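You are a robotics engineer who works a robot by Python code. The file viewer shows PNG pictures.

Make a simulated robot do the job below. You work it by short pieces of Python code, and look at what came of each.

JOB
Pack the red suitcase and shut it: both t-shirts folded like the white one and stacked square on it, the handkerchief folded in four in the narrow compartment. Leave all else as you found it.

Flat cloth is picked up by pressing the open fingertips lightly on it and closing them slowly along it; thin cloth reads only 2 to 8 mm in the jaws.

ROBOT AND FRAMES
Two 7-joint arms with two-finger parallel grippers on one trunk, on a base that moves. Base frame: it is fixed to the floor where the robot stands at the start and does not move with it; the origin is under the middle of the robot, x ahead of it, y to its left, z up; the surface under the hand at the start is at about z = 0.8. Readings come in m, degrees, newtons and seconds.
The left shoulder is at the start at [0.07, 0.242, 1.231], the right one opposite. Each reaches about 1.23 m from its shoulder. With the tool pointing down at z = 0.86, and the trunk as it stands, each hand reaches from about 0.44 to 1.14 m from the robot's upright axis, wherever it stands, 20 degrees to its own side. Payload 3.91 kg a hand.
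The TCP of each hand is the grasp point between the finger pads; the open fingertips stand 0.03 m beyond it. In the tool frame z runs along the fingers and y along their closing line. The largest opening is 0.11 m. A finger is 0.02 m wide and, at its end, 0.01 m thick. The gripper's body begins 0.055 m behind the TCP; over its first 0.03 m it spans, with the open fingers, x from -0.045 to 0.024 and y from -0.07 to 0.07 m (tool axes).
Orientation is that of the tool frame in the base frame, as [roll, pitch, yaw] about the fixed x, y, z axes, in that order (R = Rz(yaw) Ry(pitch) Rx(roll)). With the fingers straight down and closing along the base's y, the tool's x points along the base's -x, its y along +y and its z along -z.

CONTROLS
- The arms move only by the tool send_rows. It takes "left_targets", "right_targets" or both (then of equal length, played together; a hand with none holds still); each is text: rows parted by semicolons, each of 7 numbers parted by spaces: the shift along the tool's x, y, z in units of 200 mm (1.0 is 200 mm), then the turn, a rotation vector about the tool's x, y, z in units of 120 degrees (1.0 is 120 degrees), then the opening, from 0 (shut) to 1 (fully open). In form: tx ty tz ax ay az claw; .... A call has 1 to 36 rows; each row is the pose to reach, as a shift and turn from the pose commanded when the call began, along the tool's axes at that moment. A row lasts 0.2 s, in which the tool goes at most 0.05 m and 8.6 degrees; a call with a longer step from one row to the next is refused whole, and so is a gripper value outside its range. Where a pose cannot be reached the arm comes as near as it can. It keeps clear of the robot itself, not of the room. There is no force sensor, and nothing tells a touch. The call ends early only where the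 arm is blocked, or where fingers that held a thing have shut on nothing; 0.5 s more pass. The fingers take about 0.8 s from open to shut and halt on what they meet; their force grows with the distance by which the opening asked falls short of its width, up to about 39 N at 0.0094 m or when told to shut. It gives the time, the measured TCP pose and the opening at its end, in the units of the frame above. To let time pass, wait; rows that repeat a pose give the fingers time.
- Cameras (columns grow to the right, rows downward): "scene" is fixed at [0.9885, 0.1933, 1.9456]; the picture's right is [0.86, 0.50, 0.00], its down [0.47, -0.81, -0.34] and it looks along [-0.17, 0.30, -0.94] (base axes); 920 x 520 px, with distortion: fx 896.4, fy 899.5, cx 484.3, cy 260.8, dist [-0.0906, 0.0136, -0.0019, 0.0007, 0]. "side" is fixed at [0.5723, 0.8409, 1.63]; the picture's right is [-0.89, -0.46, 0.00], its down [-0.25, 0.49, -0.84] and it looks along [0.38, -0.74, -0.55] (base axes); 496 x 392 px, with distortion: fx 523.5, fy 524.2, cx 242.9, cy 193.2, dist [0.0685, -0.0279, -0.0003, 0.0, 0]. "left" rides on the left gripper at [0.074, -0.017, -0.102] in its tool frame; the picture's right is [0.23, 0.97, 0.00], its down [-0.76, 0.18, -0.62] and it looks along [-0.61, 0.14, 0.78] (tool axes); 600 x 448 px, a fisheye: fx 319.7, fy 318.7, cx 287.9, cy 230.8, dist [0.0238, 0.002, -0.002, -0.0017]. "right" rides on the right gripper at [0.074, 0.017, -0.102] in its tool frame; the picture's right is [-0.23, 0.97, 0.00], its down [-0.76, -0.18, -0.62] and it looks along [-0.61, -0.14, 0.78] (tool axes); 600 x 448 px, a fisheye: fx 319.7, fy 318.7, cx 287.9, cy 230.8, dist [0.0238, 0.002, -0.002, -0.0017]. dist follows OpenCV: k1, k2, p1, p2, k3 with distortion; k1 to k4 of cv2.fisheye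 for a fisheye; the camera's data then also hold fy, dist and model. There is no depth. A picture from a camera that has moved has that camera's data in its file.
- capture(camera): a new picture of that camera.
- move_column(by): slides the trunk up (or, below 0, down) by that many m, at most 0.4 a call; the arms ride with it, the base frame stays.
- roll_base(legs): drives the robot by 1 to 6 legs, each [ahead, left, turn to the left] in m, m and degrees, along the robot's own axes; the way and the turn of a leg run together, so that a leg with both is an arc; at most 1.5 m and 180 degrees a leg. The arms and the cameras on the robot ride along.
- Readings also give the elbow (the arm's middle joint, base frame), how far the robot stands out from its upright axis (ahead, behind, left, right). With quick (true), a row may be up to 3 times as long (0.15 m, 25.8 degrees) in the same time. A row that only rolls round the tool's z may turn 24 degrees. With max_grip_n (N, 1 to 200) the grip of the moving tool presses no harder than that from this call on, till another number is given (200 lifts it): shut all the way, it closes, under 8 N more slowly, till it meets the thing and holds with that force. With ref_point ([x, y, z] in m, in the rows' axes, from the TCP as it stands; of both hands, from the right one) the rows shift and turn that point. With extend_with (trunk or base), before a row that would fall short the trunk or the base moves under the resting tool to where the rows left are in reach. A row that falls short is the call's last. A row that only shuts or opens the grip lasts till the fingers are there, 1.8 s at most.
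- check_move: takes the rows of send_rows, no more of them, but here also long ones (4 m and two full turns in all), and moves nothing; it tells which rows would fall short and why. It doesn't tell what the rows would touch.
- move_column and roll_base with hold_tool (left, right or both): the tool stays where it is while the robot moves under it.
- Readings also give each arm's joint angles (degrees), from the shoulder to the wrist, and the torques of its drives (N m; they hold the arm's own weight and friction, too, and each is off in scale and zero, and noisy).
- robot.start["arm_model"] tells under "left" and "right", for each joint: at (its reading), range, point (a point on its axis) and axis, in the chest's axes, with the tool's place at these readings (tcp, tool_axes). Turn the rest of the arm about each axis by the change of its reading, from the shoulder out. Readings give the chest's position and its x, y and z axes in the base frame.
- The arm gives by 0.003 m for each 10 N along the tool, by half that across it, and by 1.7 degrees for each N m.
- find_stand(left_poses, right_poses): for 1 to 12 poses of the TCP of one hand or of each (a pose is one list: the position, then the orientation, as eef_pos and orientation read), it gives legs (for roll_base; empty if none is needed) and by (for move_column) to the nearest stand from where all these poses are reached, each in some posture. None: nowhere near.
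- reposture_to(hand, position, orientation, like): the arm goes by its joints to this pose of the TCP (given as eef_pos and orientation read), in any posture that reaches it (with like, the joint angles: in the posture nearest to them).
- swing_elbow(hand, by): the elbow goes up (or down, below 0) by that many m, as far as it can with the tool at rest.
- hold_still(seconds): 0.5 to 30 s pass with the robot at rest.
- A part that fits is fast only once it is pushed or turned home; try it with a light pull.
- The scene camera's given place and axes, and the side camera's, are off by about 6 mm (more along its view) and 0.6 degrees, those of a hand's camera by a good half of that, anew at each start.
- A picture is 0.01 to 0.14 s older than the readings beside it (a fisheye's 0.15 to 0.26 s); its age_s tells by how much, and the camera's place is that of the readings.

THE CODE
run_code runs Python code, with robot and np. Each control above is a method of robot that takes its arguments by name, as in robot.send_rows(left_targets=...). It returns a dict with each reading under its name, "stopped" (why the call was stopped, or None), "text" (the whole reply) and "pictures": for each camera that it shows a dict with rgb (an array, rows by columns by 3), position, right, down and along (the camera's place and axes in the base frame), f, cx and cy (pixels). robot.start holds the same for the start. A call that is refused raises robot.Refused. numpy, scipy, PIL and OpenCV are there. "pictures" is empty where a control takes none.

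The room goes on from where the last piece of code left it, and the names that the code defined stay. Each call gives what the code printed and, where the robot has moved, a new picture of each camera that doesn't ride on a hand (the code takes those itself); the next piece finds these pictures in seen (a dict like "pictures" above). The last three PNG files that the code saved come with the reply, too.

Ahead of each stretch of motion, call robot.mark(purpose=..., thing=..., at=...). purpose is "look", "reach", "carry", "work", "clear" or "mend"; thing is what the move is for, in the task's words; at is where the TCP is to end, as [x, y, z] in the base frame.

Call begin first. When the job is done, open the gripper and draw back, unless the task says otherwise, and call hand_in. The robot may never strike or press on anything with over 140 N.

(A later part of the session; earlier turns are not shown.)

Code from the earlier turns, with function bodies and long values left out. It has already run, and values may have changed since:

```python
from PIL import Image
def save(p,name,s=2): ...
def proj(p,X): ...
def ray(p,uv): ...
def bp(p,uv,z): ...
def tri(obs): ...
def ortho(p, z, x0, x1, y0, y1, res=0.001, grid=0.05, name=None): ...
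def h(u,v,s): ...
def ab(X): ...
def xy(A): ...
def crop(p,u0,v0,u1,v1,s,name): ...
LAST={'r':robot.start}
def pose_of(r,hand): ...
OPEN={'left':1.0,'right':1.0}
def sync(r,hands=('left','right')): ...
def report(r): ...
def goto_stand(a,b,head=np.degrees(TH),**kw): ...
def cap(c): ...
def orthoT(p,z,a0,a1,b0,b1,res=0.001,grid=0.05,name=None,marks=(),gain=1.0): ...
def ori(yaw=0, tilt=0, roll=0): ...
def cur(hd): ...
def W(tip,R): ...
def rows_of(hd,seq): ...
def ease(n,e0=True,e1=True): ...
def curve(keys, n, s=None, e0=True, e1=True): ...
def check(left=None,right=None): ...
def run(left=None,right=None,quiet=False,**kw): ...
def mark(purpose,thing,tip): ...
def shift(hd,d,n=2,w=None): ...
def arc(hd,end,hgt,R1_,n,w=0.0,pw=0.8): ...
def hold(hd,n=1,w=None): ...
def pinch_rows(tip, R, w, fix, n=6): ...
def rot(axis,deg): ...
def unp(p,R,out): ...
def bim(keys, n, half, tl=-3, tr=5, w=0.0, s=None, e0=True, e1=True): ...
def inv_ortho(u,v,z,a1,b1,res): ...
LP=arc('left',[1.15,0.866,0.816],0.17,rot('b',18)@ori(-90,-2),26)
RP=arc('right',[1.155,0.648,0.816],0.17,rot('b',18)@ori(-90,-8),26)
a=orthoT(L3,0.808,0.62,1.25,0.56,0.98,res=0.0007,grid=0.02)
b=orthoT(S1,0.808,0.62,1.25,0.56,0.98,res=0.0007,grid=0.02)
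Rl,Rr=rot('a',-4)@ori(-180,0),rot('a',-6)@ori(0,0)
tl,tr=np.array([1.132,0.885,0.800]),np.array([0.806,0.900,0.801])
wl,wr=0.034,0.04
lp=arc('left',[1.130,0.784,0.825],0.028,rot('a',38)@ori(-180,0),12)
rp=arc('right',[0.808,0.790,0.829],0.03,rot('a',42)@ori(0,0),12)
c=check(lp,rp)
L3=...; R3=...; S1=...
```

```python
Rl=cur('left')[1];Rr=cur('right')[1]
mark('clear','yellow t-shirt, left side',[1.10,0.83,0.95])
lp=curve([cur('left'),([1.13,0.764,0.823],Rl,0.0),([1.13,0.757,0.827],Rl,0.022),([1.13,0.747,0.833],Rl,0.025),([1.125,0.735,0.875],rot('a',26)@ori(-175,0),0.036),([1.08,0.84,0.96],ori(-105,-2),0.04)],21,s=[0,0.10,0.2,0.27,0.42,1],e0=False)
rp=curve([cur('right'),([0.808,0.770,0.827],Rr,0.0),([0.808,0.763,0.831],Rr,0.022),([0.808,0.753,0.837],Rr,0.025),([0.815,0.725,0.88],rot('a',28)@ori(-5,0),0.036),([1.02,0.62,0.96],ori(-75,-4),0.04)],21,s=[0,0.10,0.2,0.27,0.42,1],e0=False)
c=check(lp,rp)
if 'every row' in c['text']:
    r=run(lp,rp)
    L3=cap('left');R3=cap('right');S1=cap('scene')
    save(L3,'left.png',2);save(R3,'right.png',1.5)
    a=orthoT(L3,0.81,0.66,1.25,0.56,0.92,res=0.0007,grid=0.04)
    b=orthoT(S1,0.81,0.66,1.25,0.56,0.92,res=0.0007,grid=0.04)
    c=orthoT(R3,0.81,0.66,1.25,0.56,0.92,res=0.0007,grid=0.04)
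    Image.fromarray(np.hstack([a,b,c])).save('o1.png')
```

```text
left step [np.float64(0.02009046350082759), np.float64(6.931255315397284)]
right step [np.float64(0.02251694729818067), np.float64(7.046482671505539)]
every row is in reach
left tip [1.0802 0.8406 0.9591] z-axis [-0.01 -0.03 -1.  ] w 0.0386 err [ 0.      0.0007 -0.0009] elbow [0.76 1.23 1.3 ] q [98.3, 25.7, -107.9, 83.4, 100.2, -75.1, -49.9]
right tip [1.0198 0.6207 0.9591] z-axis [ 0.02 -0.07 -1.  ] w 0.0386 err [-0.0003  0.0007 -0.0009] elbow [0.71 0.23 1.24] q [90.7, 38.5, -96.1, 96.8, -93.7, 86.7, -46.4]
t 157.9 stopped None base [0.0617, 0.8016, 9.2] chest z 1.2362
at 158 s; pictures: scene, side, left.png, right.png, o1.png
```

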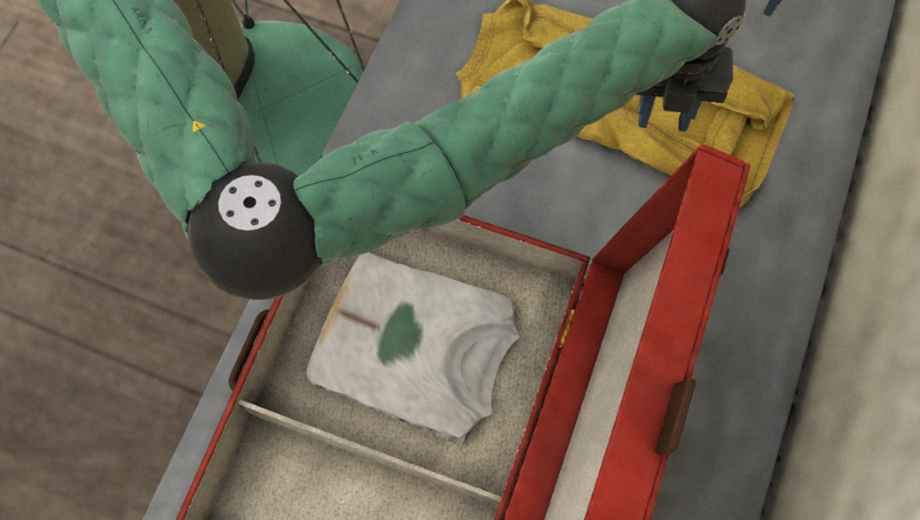

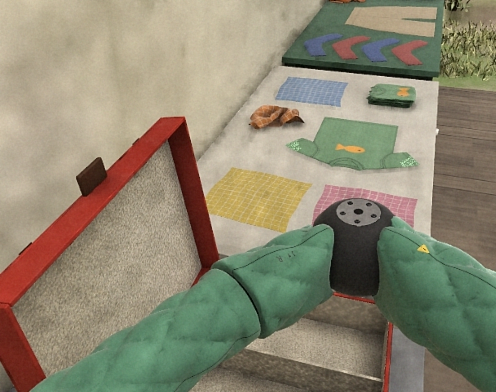

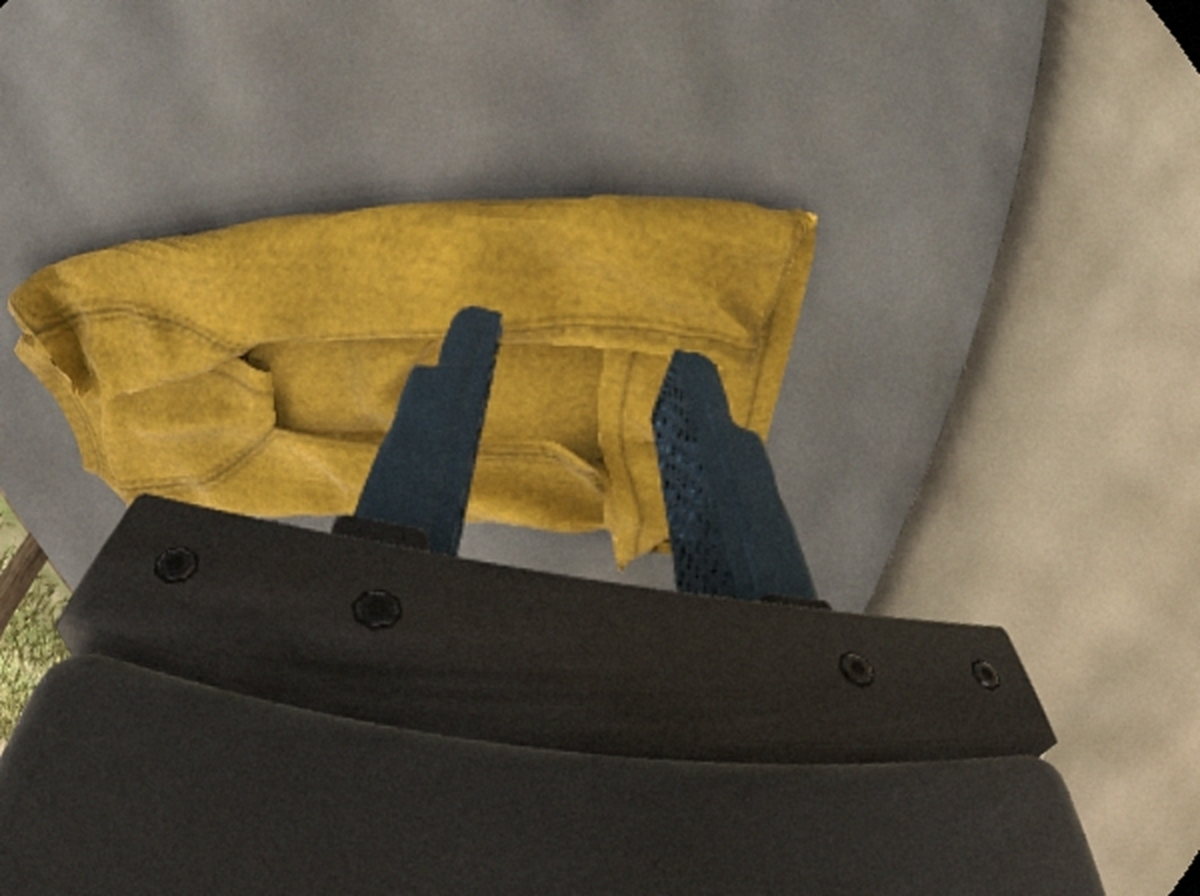

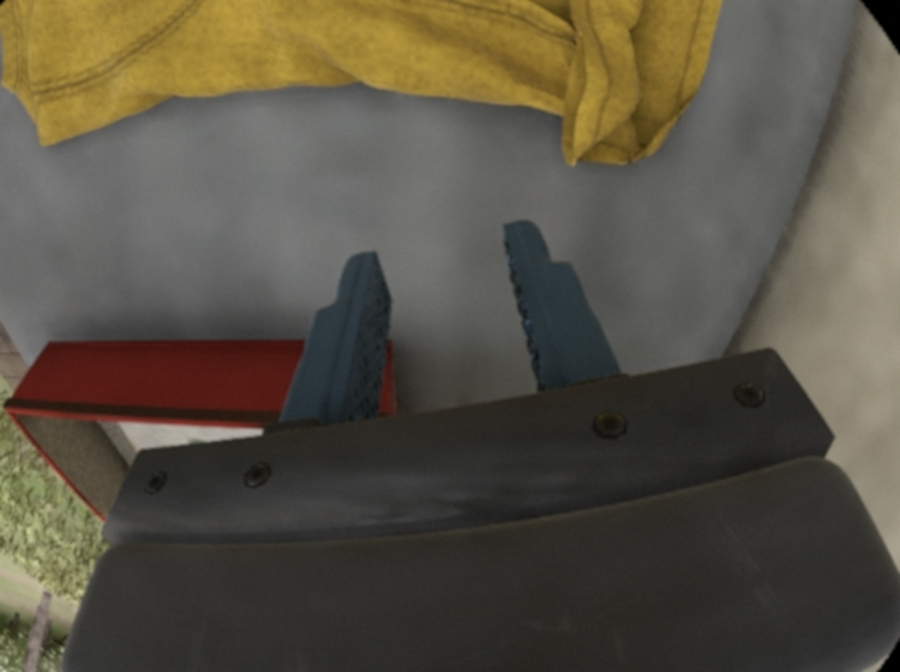

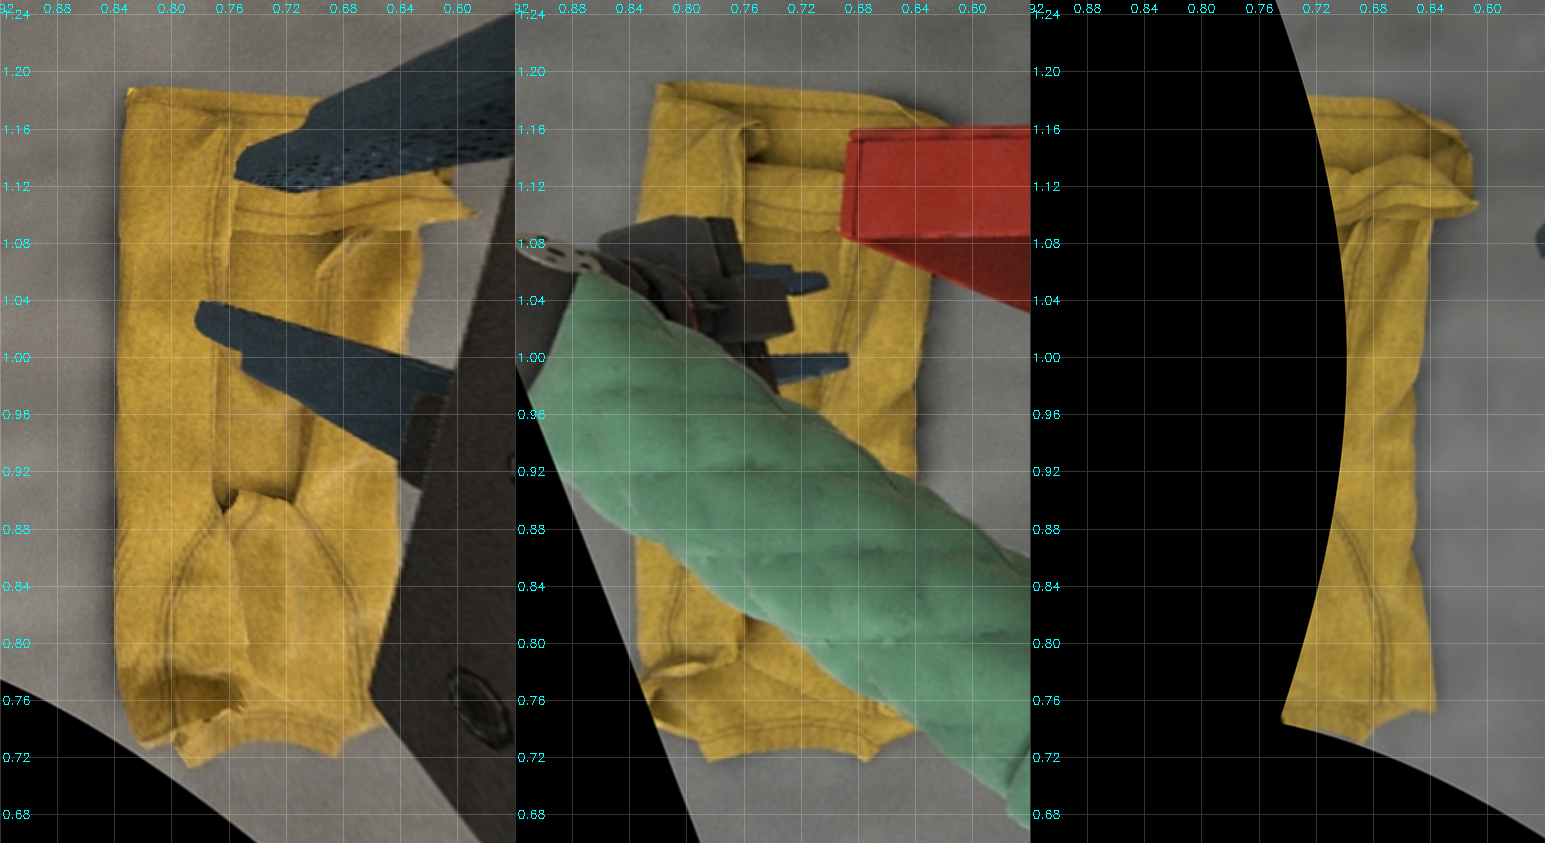

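```python
Rl,Rr=rot('b',5)@ori(-90,-2),rot('b',5)@ori(-90,-4)
tl,tr=np.array([1.172,0.823,0.8005]),np.array([1.141,0.626,0.801])
mark('reach','yellow t-shirt, hem corners',tl)
wl,wr=0.042,0.052
lp=curve([cur('left'),(tl+[-0.003,0,0.035],Rl,wl),(tl,Rl,wl)],9,e0=False)+[(tl,Rl,wl)]+pinch_rows(tl,Rl,wl,[-0.7,0,0],7)
rp=curve([cur('right'),(tr+[-0.003,0,0.035],Rr,wr),(tr,Rr,wr)],9,e0=False)+[(tr,Rr,wr)]+pinch_rows(tr,Rr,wr,[-0.7,0,0],7)
c=check(lp,rp)
r=run(lp,rp)
mark('work','yellow t-shirt, fold in half',[0.785,0.822,0.84])
LP=arc('left',[0.785,0.822,0.842],0.135,rot('b',-32)@ori(-90,-2),22)
RP=arc('right',[0.812,0.652,0.838],0.115,rot('b',-32)@ori(-90,2),22)
c=check(LP,RP)
r=run(LP[:8],RP[:8])
L3=cap('left');R3=cap('right');S1=cap('scene')
save(L3,'left.png',1.5);save(R3,'right.png',1.5)
```

```text
left step [np.float64(0.031645000707124275), np.float64(2.765135773234187)]
right step [np.float64(0.03700098597358948), np.float64(2.713204002671502)]
every row is in reach
left tip [1.1596 0.823  0.8016] z-axis [-0.09 -0.04 -1.  ] w 0.0043 err [0.0012 0.0003 0.0018] elbow [0.79 1.12 1.19] q [86.5, 14.2, -109.7, 57.6, 103.0, -72.6, -49.0]
right tip [1.1255 0.6269 0.8043] z-axis [-0.08 -0.07 -0.99] w 0.0066 err [0.0014 0.001  0.004 ] elbow [0.76 0.33 1.15] q [81.0, 26.5, -97.4, 69.3, -93.6, 82.1, -46.2]
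t 161.8 stopped None base [0.0618, 0.8016, 9.2] chest z 1.2354
left step [np.float64(0.032231355175348225), np.float64(2.0987978963185605)]
right step [np.float64(0.027201037192336724), np.float64(2.125260756778657)]
every row is in reach
left tip [1.0591 0.8228 0.9285] z-axis [ 0.13 -0.04 -0.99] w 0.0039 err [-0.0003  0.0001  0.0008] elbow [0.76 1.23 1.3 ] q [99.3, 26.2, -111.8, 90.7, 92.0, -66.9, -26.4]
right tip [1.0408 0.6332 0.91  ] z-axis [ 0.12 -0.03 -0.99] w 0.0055 err [-0.0003  0.0001  0.0004] elbow [0.71 0.24 1.21] q [87.6, 37.8, -97.0, 96.0, -100.4, 79.4, -30.1]
t 165.3 stopped None base [0.0617, 0.8016, 9.2] chest z 1.2346
at 166 s; pictures: scene, side, left.png, right.png
```

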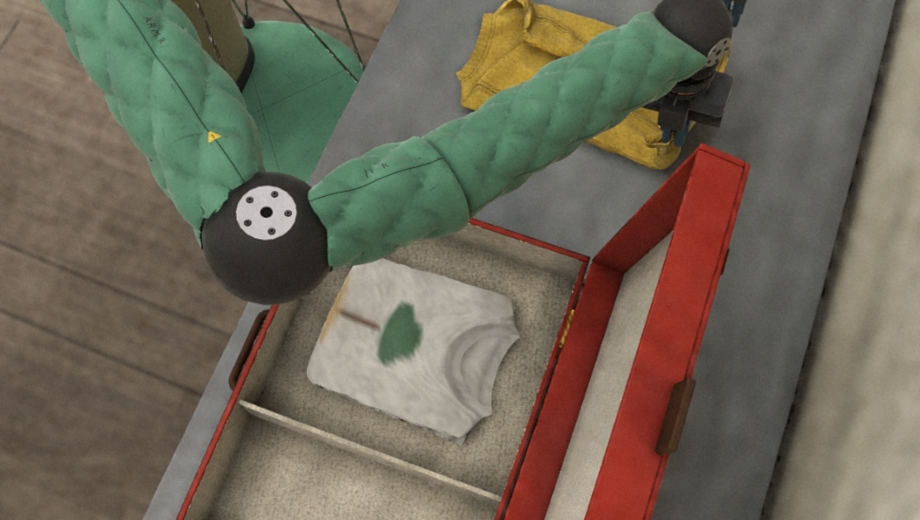

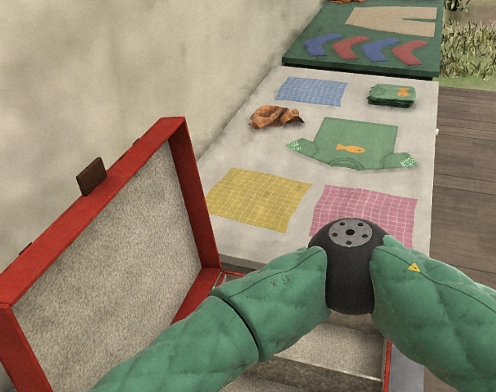

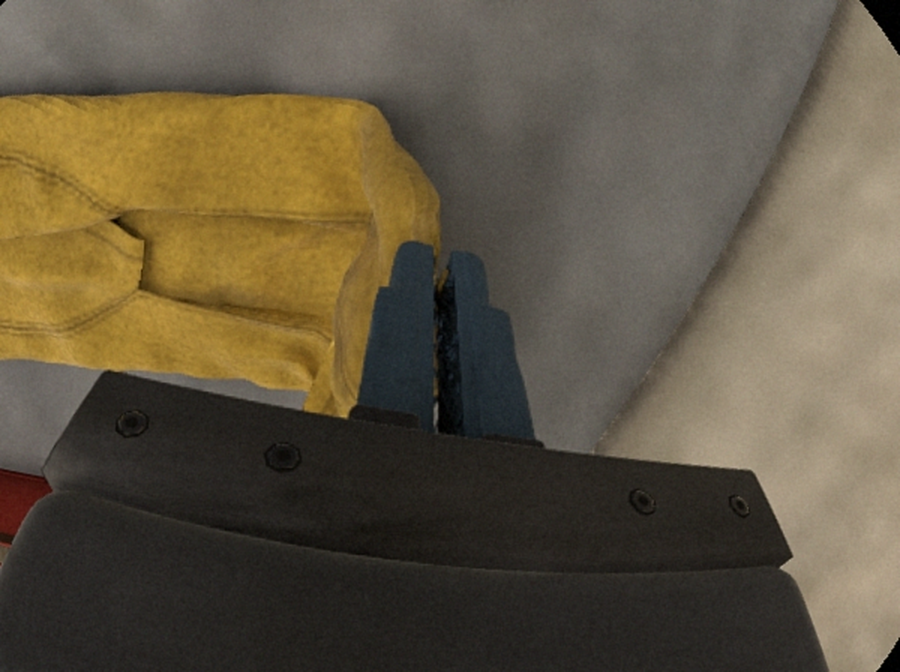

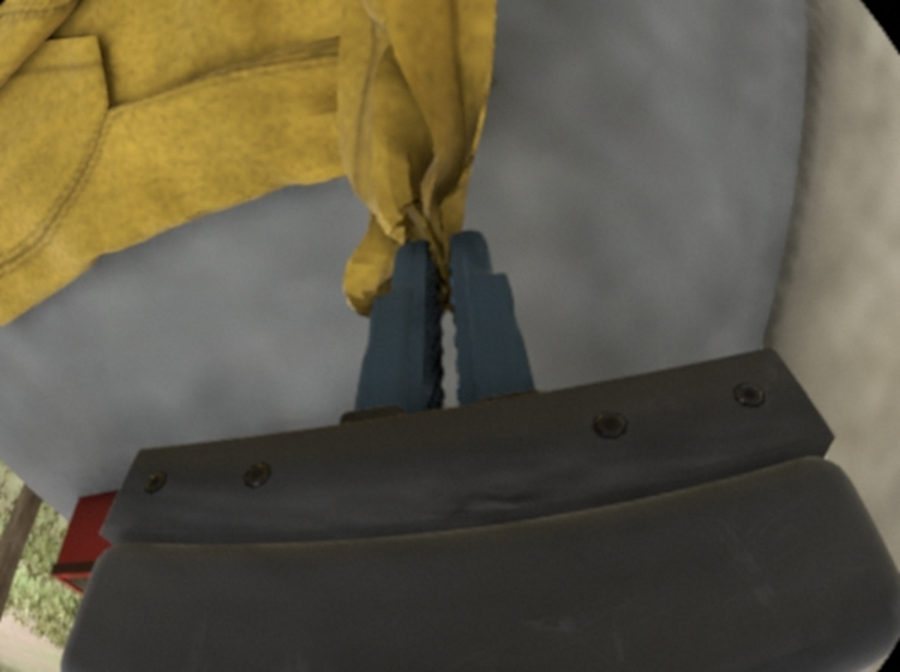

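```python
r=run(LP[8:],RP[8:])
L3=cap('left');R3=cap('right');S1=cap('scene')
save(L3,'left.png',1.5);save(R3,'right.png',1.5)
orthoT(S1,0.815,0.66,1.04,0.56,0.92,res=0.0005,grid=0.02,name='o1.png')
```

```text
left tip [0.7862 0.822  0.8411] z-axis [ 0.53 -0.04 -0.85] w 0.0039 err [ 0.0012  0.0002 -0.0008] elbow [0.74 1.27 1.26] q [94.7, 30.3, -123.2, 132.5, 38.0, -74.7, 26.5]
right tip [0.8132 0.6519 0.8372] z-axis [ 0.53  0.04 -0.85] w 0.0055 err [ 0.0011  0.     -0.0008] elbow [0.64 0.16 1.14] q [77.6, 48.3, -105.2, 133.0, -146.6, 77.3, 5.0]
t 170.3 stopped None base [0.0617, 0.8016, 9.2] chest z 1.236
at 170 s; pictures: scene, side, left.png, right.png, o1.png
```

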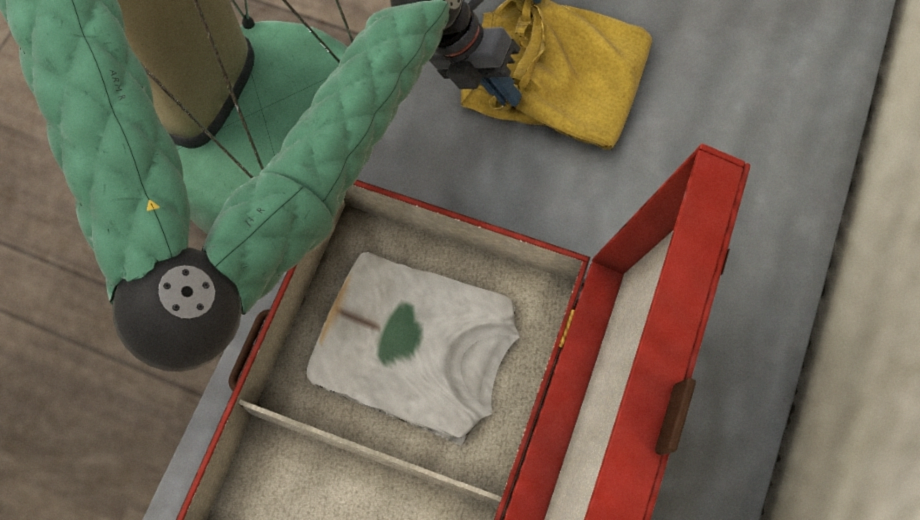

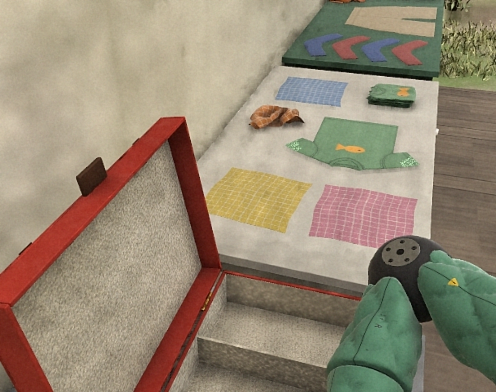

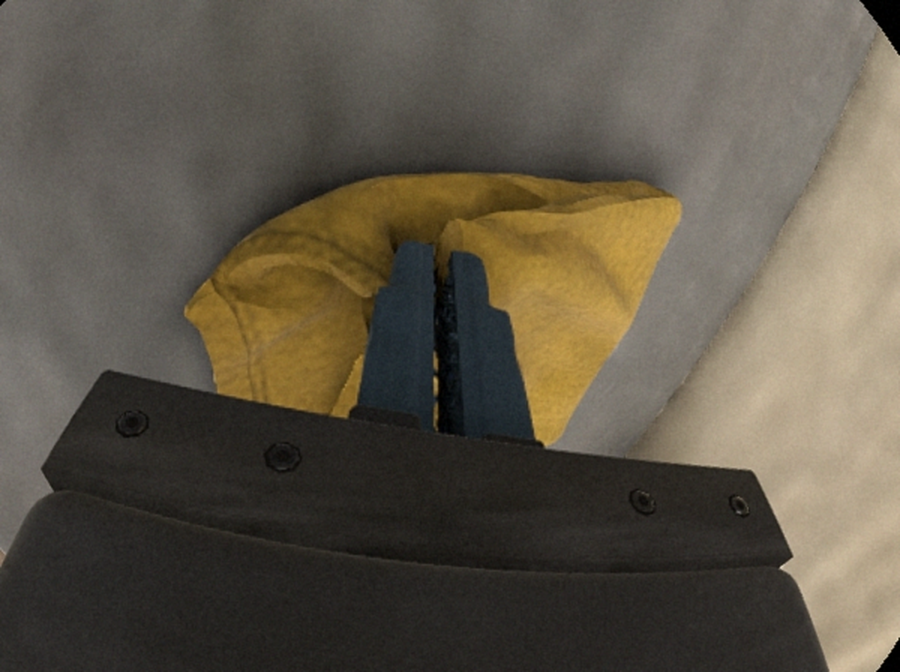

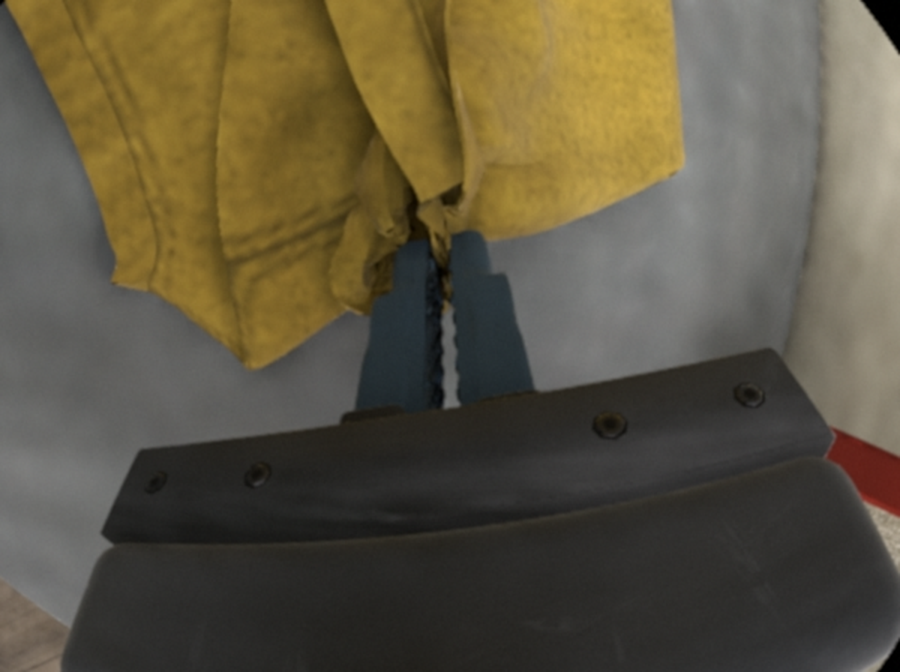

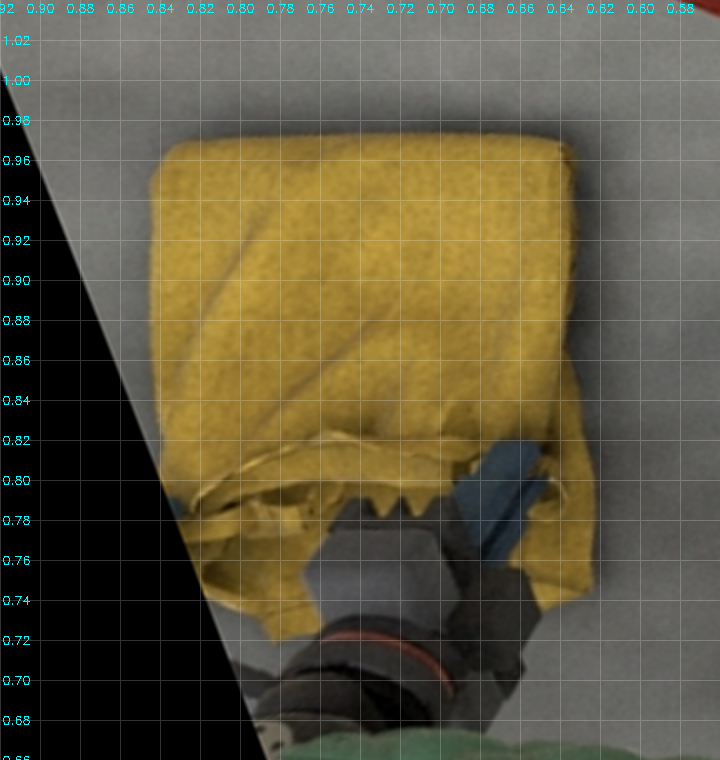

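```python
Rl=cur('left')[1];Rr=cur('right')[1]
mark('clear','yellow t-shirt, hem',[0.93,0.815,0.92])
lp=curve([cur('left'),([0.760,0.820,0.838],Rl,0.0),([0.754,0.820,0.841],Rl,0.022),([0.744,0.820,0.846],Rl,0.026),([0.74,0.82,0.885],rot('b',-24)@ori(-90,-4),0.04),([0.93,0.817,0.925],rot('b',5)@ori(-90,-6),0.056)],19,s=[0,0.12,0.24,0.32,0.48,1],e0=False)
rp=curve([cur('right'),([0.783,0.655,0.834],Rr,0.0),([0.777,0.655,0.837],Rr,0.022),([0.767,0.655,0.842],Rr,0.026),([0.76,0.655,0.885],rot('b',-24)@ori(-90,6),0.04),([0.93,0.658,0.925],rot('b',5)@ori(-90,9),0.056)],19,s=[0,0.12,0.24,0.32,0.48,1],e0=False)
c=check(lp,rp)
if 'every row' in c['text']:
    r=run(lp,rp)
    L3=cap('left');R3=cap('right');S1=cap('scene')
    save(L3,'left.png',1.5);save(R3,'right.png',1.5)
    a=orthoT(L3,0.815,0.68,1.02,0.58,0.90,res=0.0007,grid=0.04)
    b=orthoT(S1,0.815,0.68,1.02,0.58,0.90,res=0.0007,grid=0.04)
    c=orthoT(R3,0.815,0.68,1.02,0.58,0.90,res=0.0007,grid=0.04)
    Image.fromarray(np.hstack([a,b,c])).save('o1.png')
```

```text
left step [np.float64(0.0224037979367375), np.float64(3.2695578789000295)]
right step [np.float64(0.020588449617686987), np.float64(3.545926508151727)]
every row is in reach
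left tip [0.9304 0.817  0.9254] z-axis [-0.09 -0.1  -0.99] w 0.055 err [0.0004 0.     0.0004] elbow [0.74 1.27 1.3 ] q [99.3, 31.0, -111.2, 103.1, 100.9, -68.4, -22.3]
right tip [0.9305 0.658  0.925 ] z-axis [-0.08  0.16 -0.98] w 0.055 err [ 0.0005  0.0001 -0.    ] elbow [0.68 0.2  1.21] q [86.3, 43.2, -94.7, 106.1, -86.5, 77.8, -27.5]
t 174.7 stopped None base [0.0617, 0.8016, 9.2] chest z 1.2358
at 175 s; pictures: scene, side, left.png, right.png, o1.png
```

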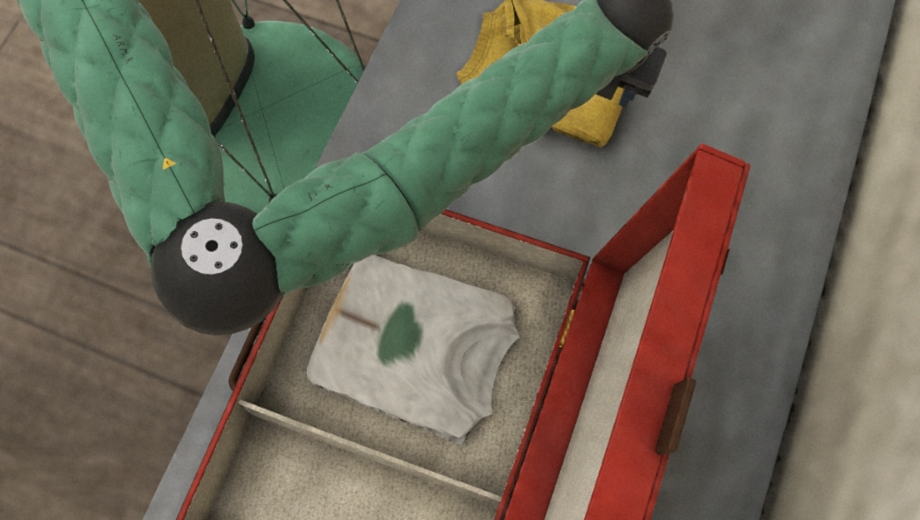

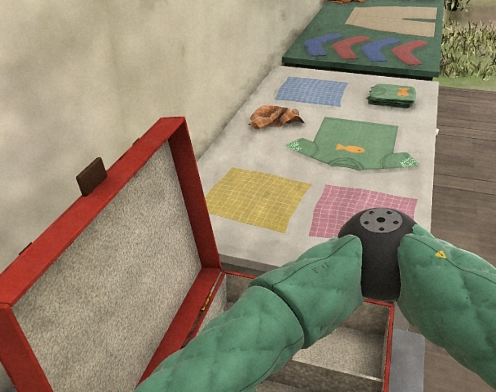

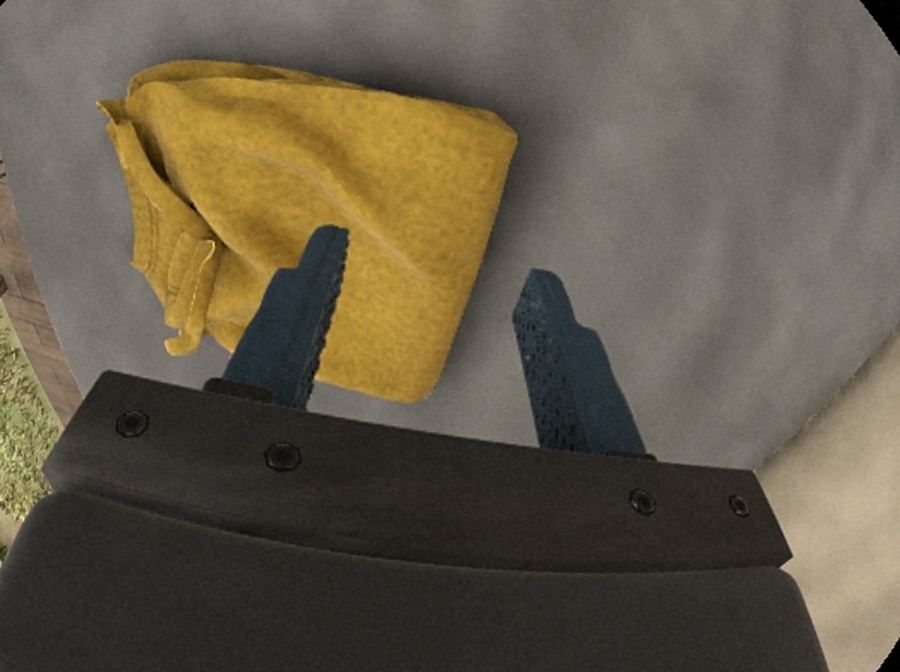

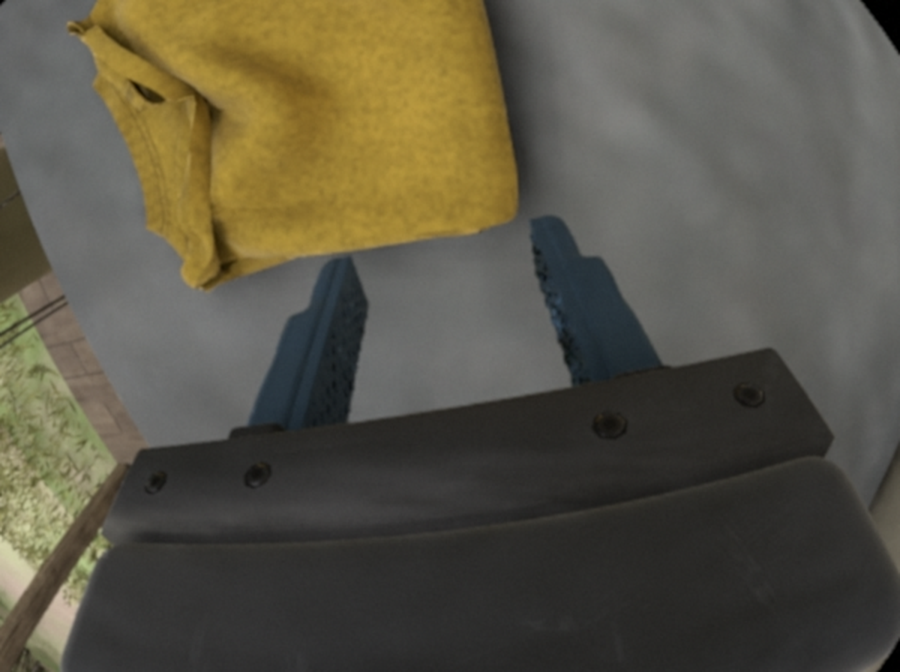

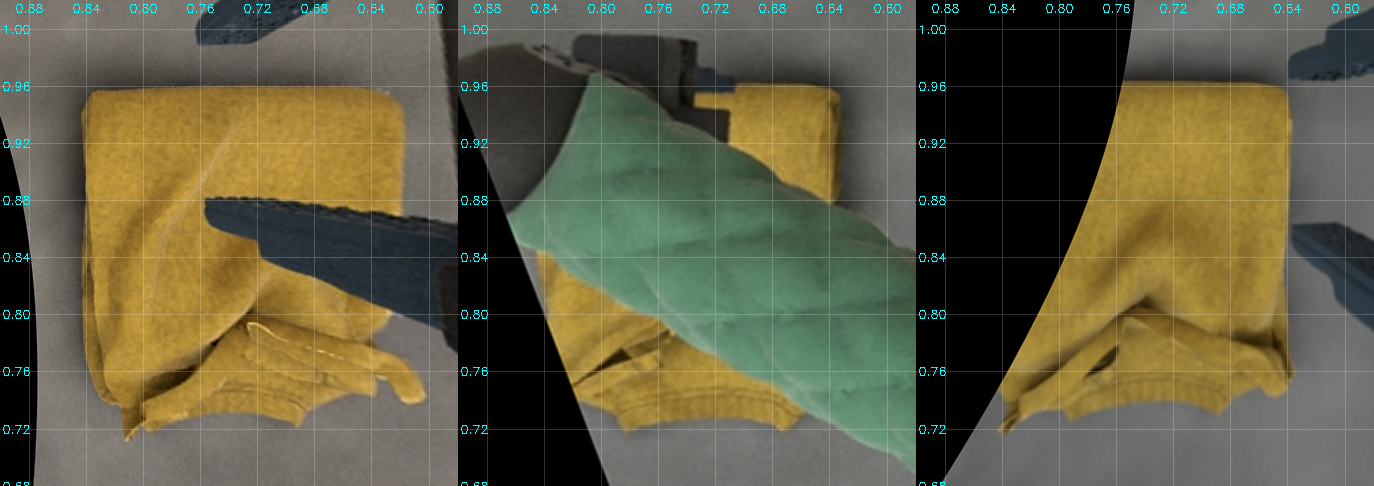

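```python
Rl,Rr=rot('b',9)@ori(-90,-6),rot('b',9)@ori(-90,9)
tl,tr=np.array([0.945,0.814,0.8035]),np.array([0.946,0.664,0.804])
mark('reach','folded yellow t-shirt',tl)
w=0.056
def sink(rows,dz):
    n=len(rows); return [(p+[0,0,-dz*(i+1)/n],R,w_) for i,(p,R,w_) in enumerate(rows)]
lp=curve([cur('left'),(tl+[0,0,0.04],Rl,w),(tl,Rl,w)],8,e0=False)+[(tl,Rl,w)]+sink(pinch_rows(tl,Rl,w,[-0.7,0,0],8),0.002)
rp=curve([cur('right'),(tr+[0,0,0.04],Rr,w),(tr,Rr,w)],8,e0=False)+[(tr,Rr,w)]+sink(pinch_rows(tr,Rr,w,[-0.7,0,0],8),0.002)
c=check(lp,rp)
if 'every row' in c['text']:
    r=run(lp,rp)
    L3=cap('left');R3=cap('right')
    save(L3,'left.png',1.5);save(R3,'right.png',1.5)
```

```text
left step [np.float64(0.020210028001766165), np.float64(0.9493864691477941)]
right step [np.float64(0.020276331589688692), np.float64(0.9499099101118971)]
every row is in reach
left tip [0.9303 0.8132 0.8061] z-axis [-0.15 -0.1  -0.98] w 0.0086 err [ 0.0038 -0.0002  0.0054] elbow [0.75 1.25 1.23] q [90.9, 28.2, -113.8, 96.9, 98.8, -64.4, -25.3]
right tip [0.9305 0.6639 0.8067] z-axis [-0.15  0.16 -0.98] w 0.007 err [0.003  0.0004 0.0055] elbow [0.69 0.22 1.15] q [79.6, 40.0, -98.4, 99.8, -88.6, 73.0, -30.9]
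t 178.4 stopped None base [0.0618, 0.8016, 9.2] chest z 1.2351
at 179 s; pictures: scene, side, left.png, right.png
```

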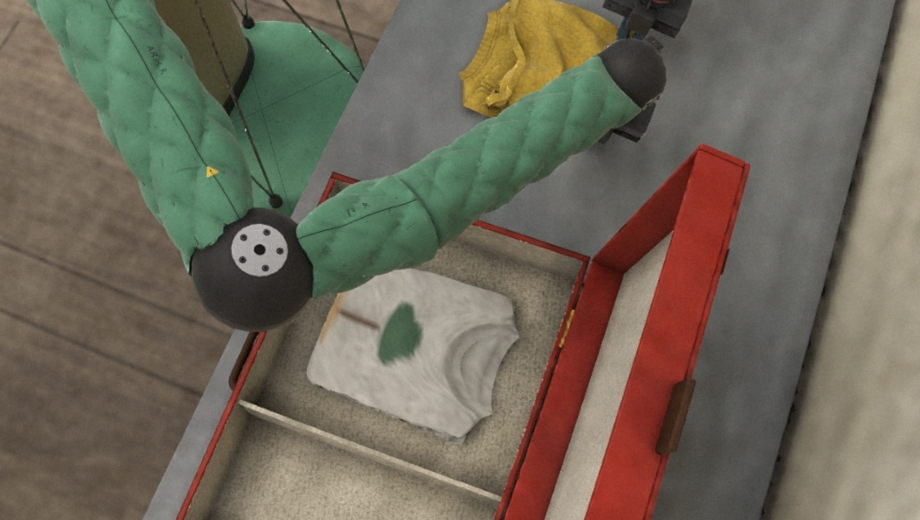

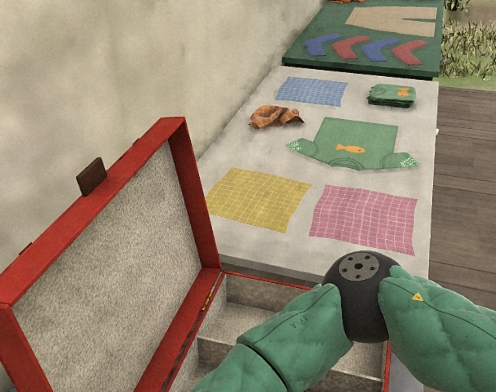

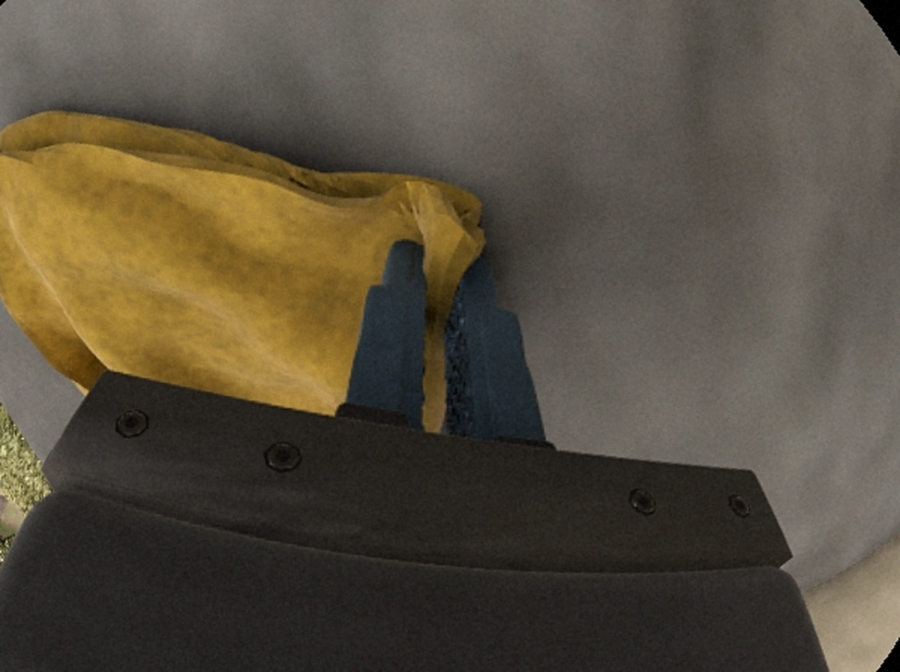

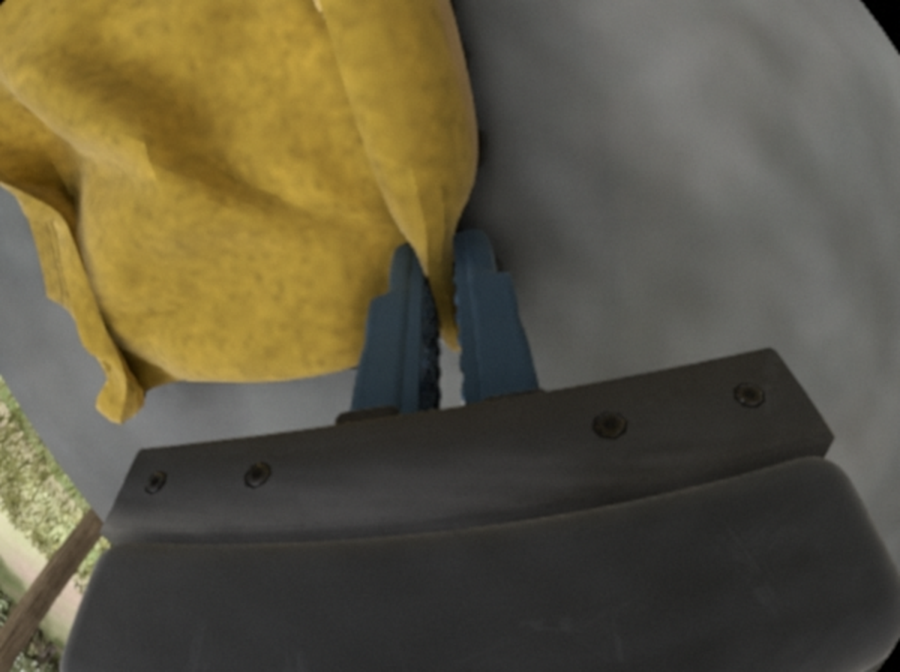

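```python
r=robot.capture(camera='scene')
print({k:v for k,v in r.items() if k not in('pictures','text')})
print(cur('left')[0],cur('right')[0],OPEN)
report(LAST['r'])
save(r['pictures']['scene'],'scene.png',1)
```

```text
{'stopped': None, 'taken': ''}
[0.9264 0.814  0.8007] [0.9274 0.664  0.8012] {'left': 0, 'right': 0}
left tip [0.9303 0.8132 0.8061] z-axis [-0.15 -0.1  -0.98] w 0.0086 err [ 0.0038 -0.0002  0.0054] elbow [0.75 1.25 1.23] q [90.9, 28.2, -113.8, 96.9, 98.8, -64.4, -25.3]
right tip [0.9305 0.6639 0.8067] z-axis [-0.15  0.16 -0.98] w 0.007 err [0.003  0.0004 0.0055] elbow [0.69 0.22 1.15] q [79.6, 40.0, -98.4, 99.8, -88.6, 73.0, -30.9]
t 178.4 stopped None base [0.0618, 0.8016, 9.2] chest z 1.2351
at 179 s; pictures: scene.png
```

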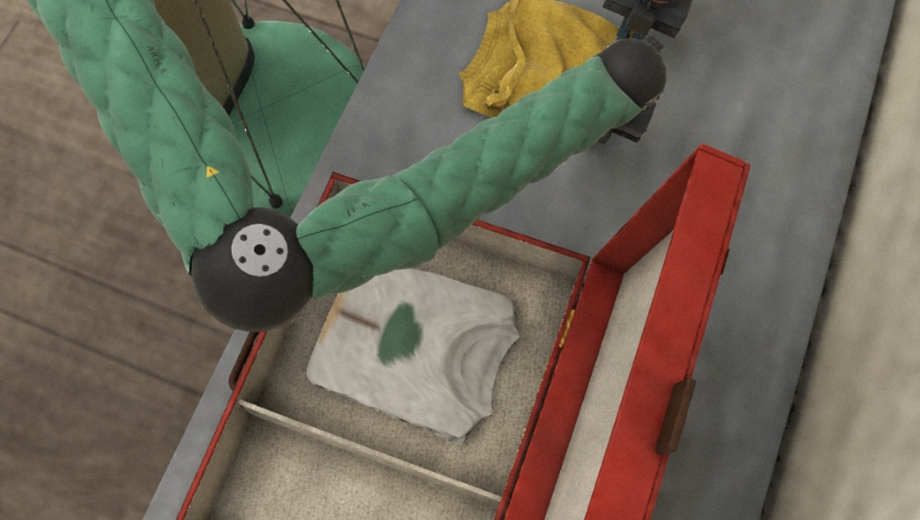

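```python
mark('carry','folded yellow t-shirt',[0.72,0.28,0.845])
LP,RP=bim([(0.927,0.739,0.801,90,9),(0.91,0.74,0.88,90,7),(0.86,0.75,1.0,90,3),(0.84,0.77,1.09,90,0),(0.85,0.78,1.165,90,0)],20,0.072,tl=-6,tr=9)
c=check(LP,RP)
r=run(LP[:8],RP[:8])
if min(r['left_gripper_width'],r['right_gripper_width'])>0.005:
    r=run(LP[8:],RP[8:])
L3=cap('left');R3=cap('right');S1=cap('scene')
save(L3,'left.png',1.5);save(R3,'right.png',1.5)
```

```text
left step [np.float64(0.024056331541742842), np.float64(0.9515892615554009)]
right step [np.float64(0.024055052655663267), np.float64(0.9515892615554007)]
every row is in reach
left tip [0.8869 0.8157 0.9372] z-axis [-0.09 -0.1  -0.99] w 0.0082 err [ 0.0007  0.0006 -0.0008] elbow [0.73 1.29 1.31] q [100.6, 32.6, -111.2, 109.1, 100.3, -68.2, -18.0]
right tip [0.8868 0.6714 0.9381] z-axis [-0.09  0.16 -0.98] w 0.007 err [0.0007 0.0003 0.0001] elbow [0.68 0.19 1.21] q [87.4, 44.1, -95.0, 112.0, -86.5, 77.8, -22.6]
t 180.7 stopped None base [0.0617, 0.8016, 9.2] chest z 1.2353
left tip [0.8507 0.8527 1.1642] z-axis [-0.   -0.1  -0.99] w 0.0082 err [ 0.0007  0.0007 -0.0008] elbow [0.66 1.34 1.42] q [116.0, 39.6, -103.1, 116.1, 110.8, -79.2, -17.0]
right tip [0.8503 0.7083 1.1646] z-axis [-0.    0.16 -0.99] w 0.007 err [ 0.0002  0.0004 -0.0004] elbow [0.68 0.2  1.32] q [101.0, 42.3, -85.4, 116.8, -75.5, 88.1, -14.5]
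t 184.4 stopped None base [0.0617, 0.8016, 9.2] chest z 1.2359
at 186 s; pictures: scene, side, left.png, right.png
```

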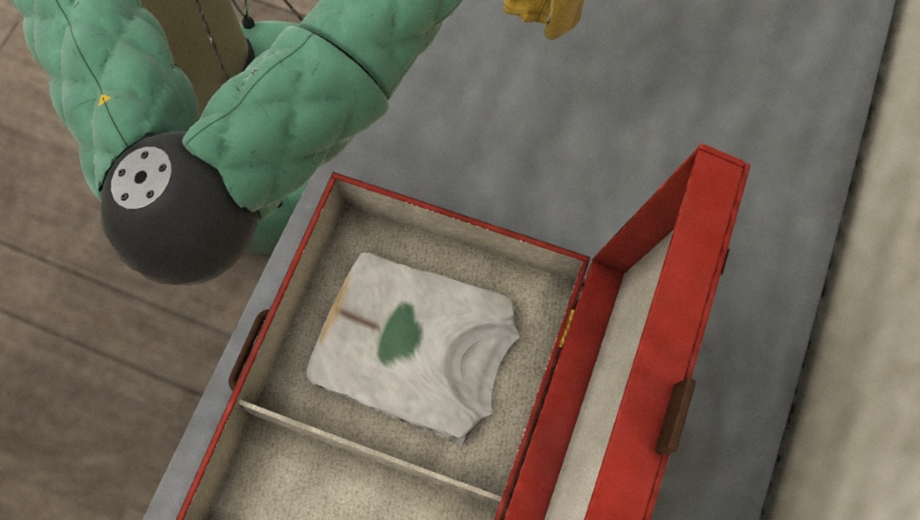

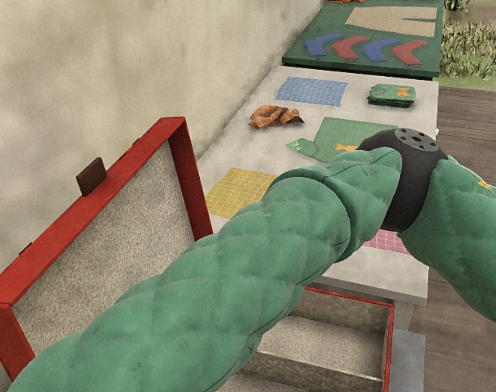

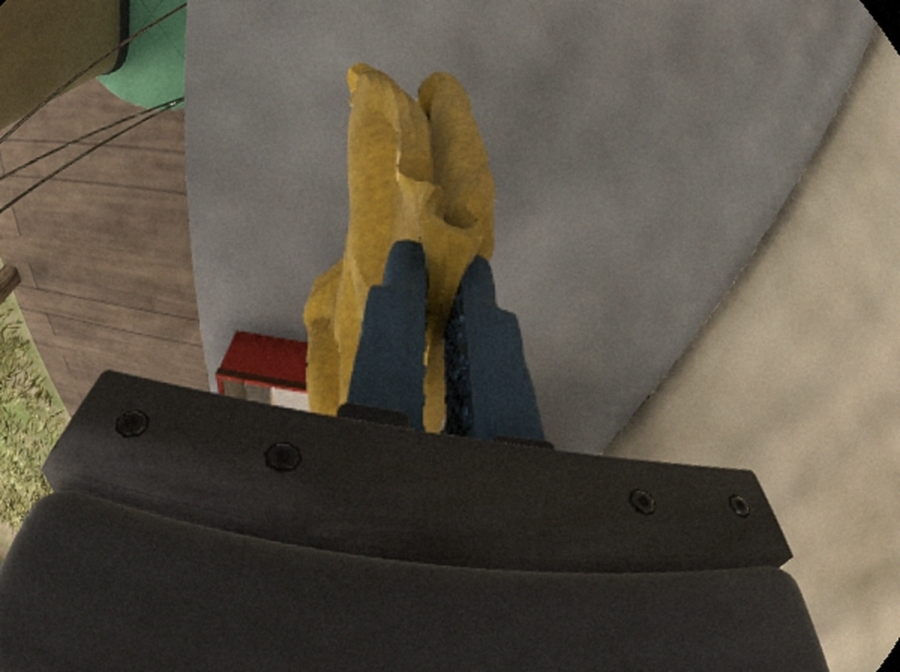

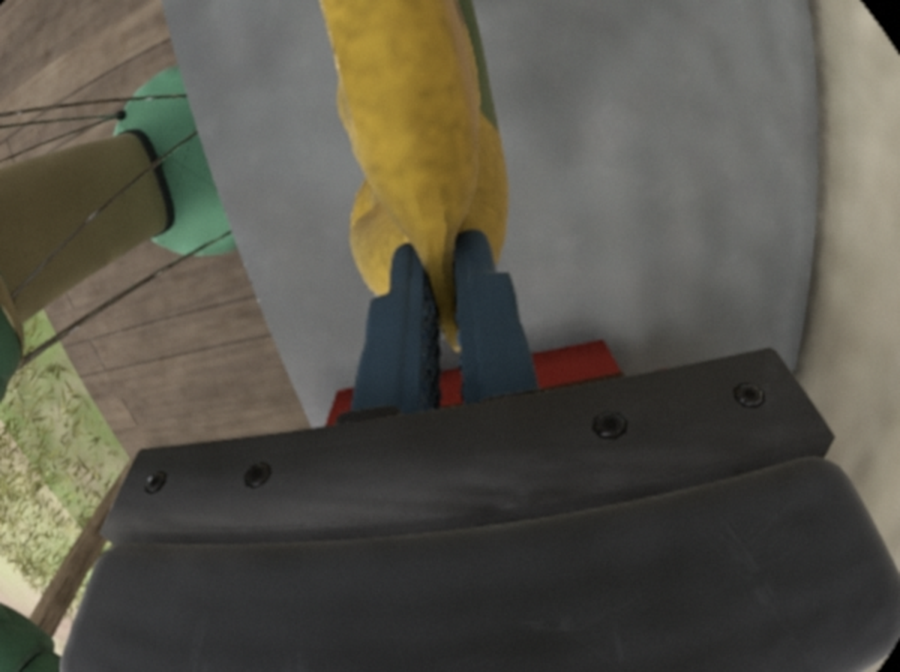

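```python
r=goto_stand(0.17,0.28)
L3=cap('left');R3=cap('right');S1=cap('scene')
save(L3,'left.png',1.5);crop(S1,290,160,560,450,3.2,'c1.png')
a=orthoT(S1,0.95,0.72,0.96,0.08,0.46,res=0.0006,grid=0.02)
b=orthoT(L3,0.95,0.72,0.96,0.08,0.46,res=0.0006,grid=0.02)
Image.fromarray(np.vstack([a,b])).save('o1.png')
```

```text
left tip [0.8337 0.3563 1.1644] z-axis [-0.   -0.1  -0.99] w 0.0082 err [0. 0. 0.] elbow [0.64 0.84 1.42] q [116.0, 39.6, -103.1, 116.2, 110.8, -79.2, -17.0]
right tip [0.8351 0.2115 1.1643] z-axis [-0.    0.16 -0.99] w 0.007 err [0. 0. 0.] elbow [ 0.67 -0.29  1.32] q [100.9, 42.4, -85.4, 116.9, -75.5, 88.1, -14.5]
t 189.3 stopped None base [0.1297, 0.3067, 10.1] chest z 1.2359
at 190 s; pictures: scene, side, left.png, c1.png, o1.png
```

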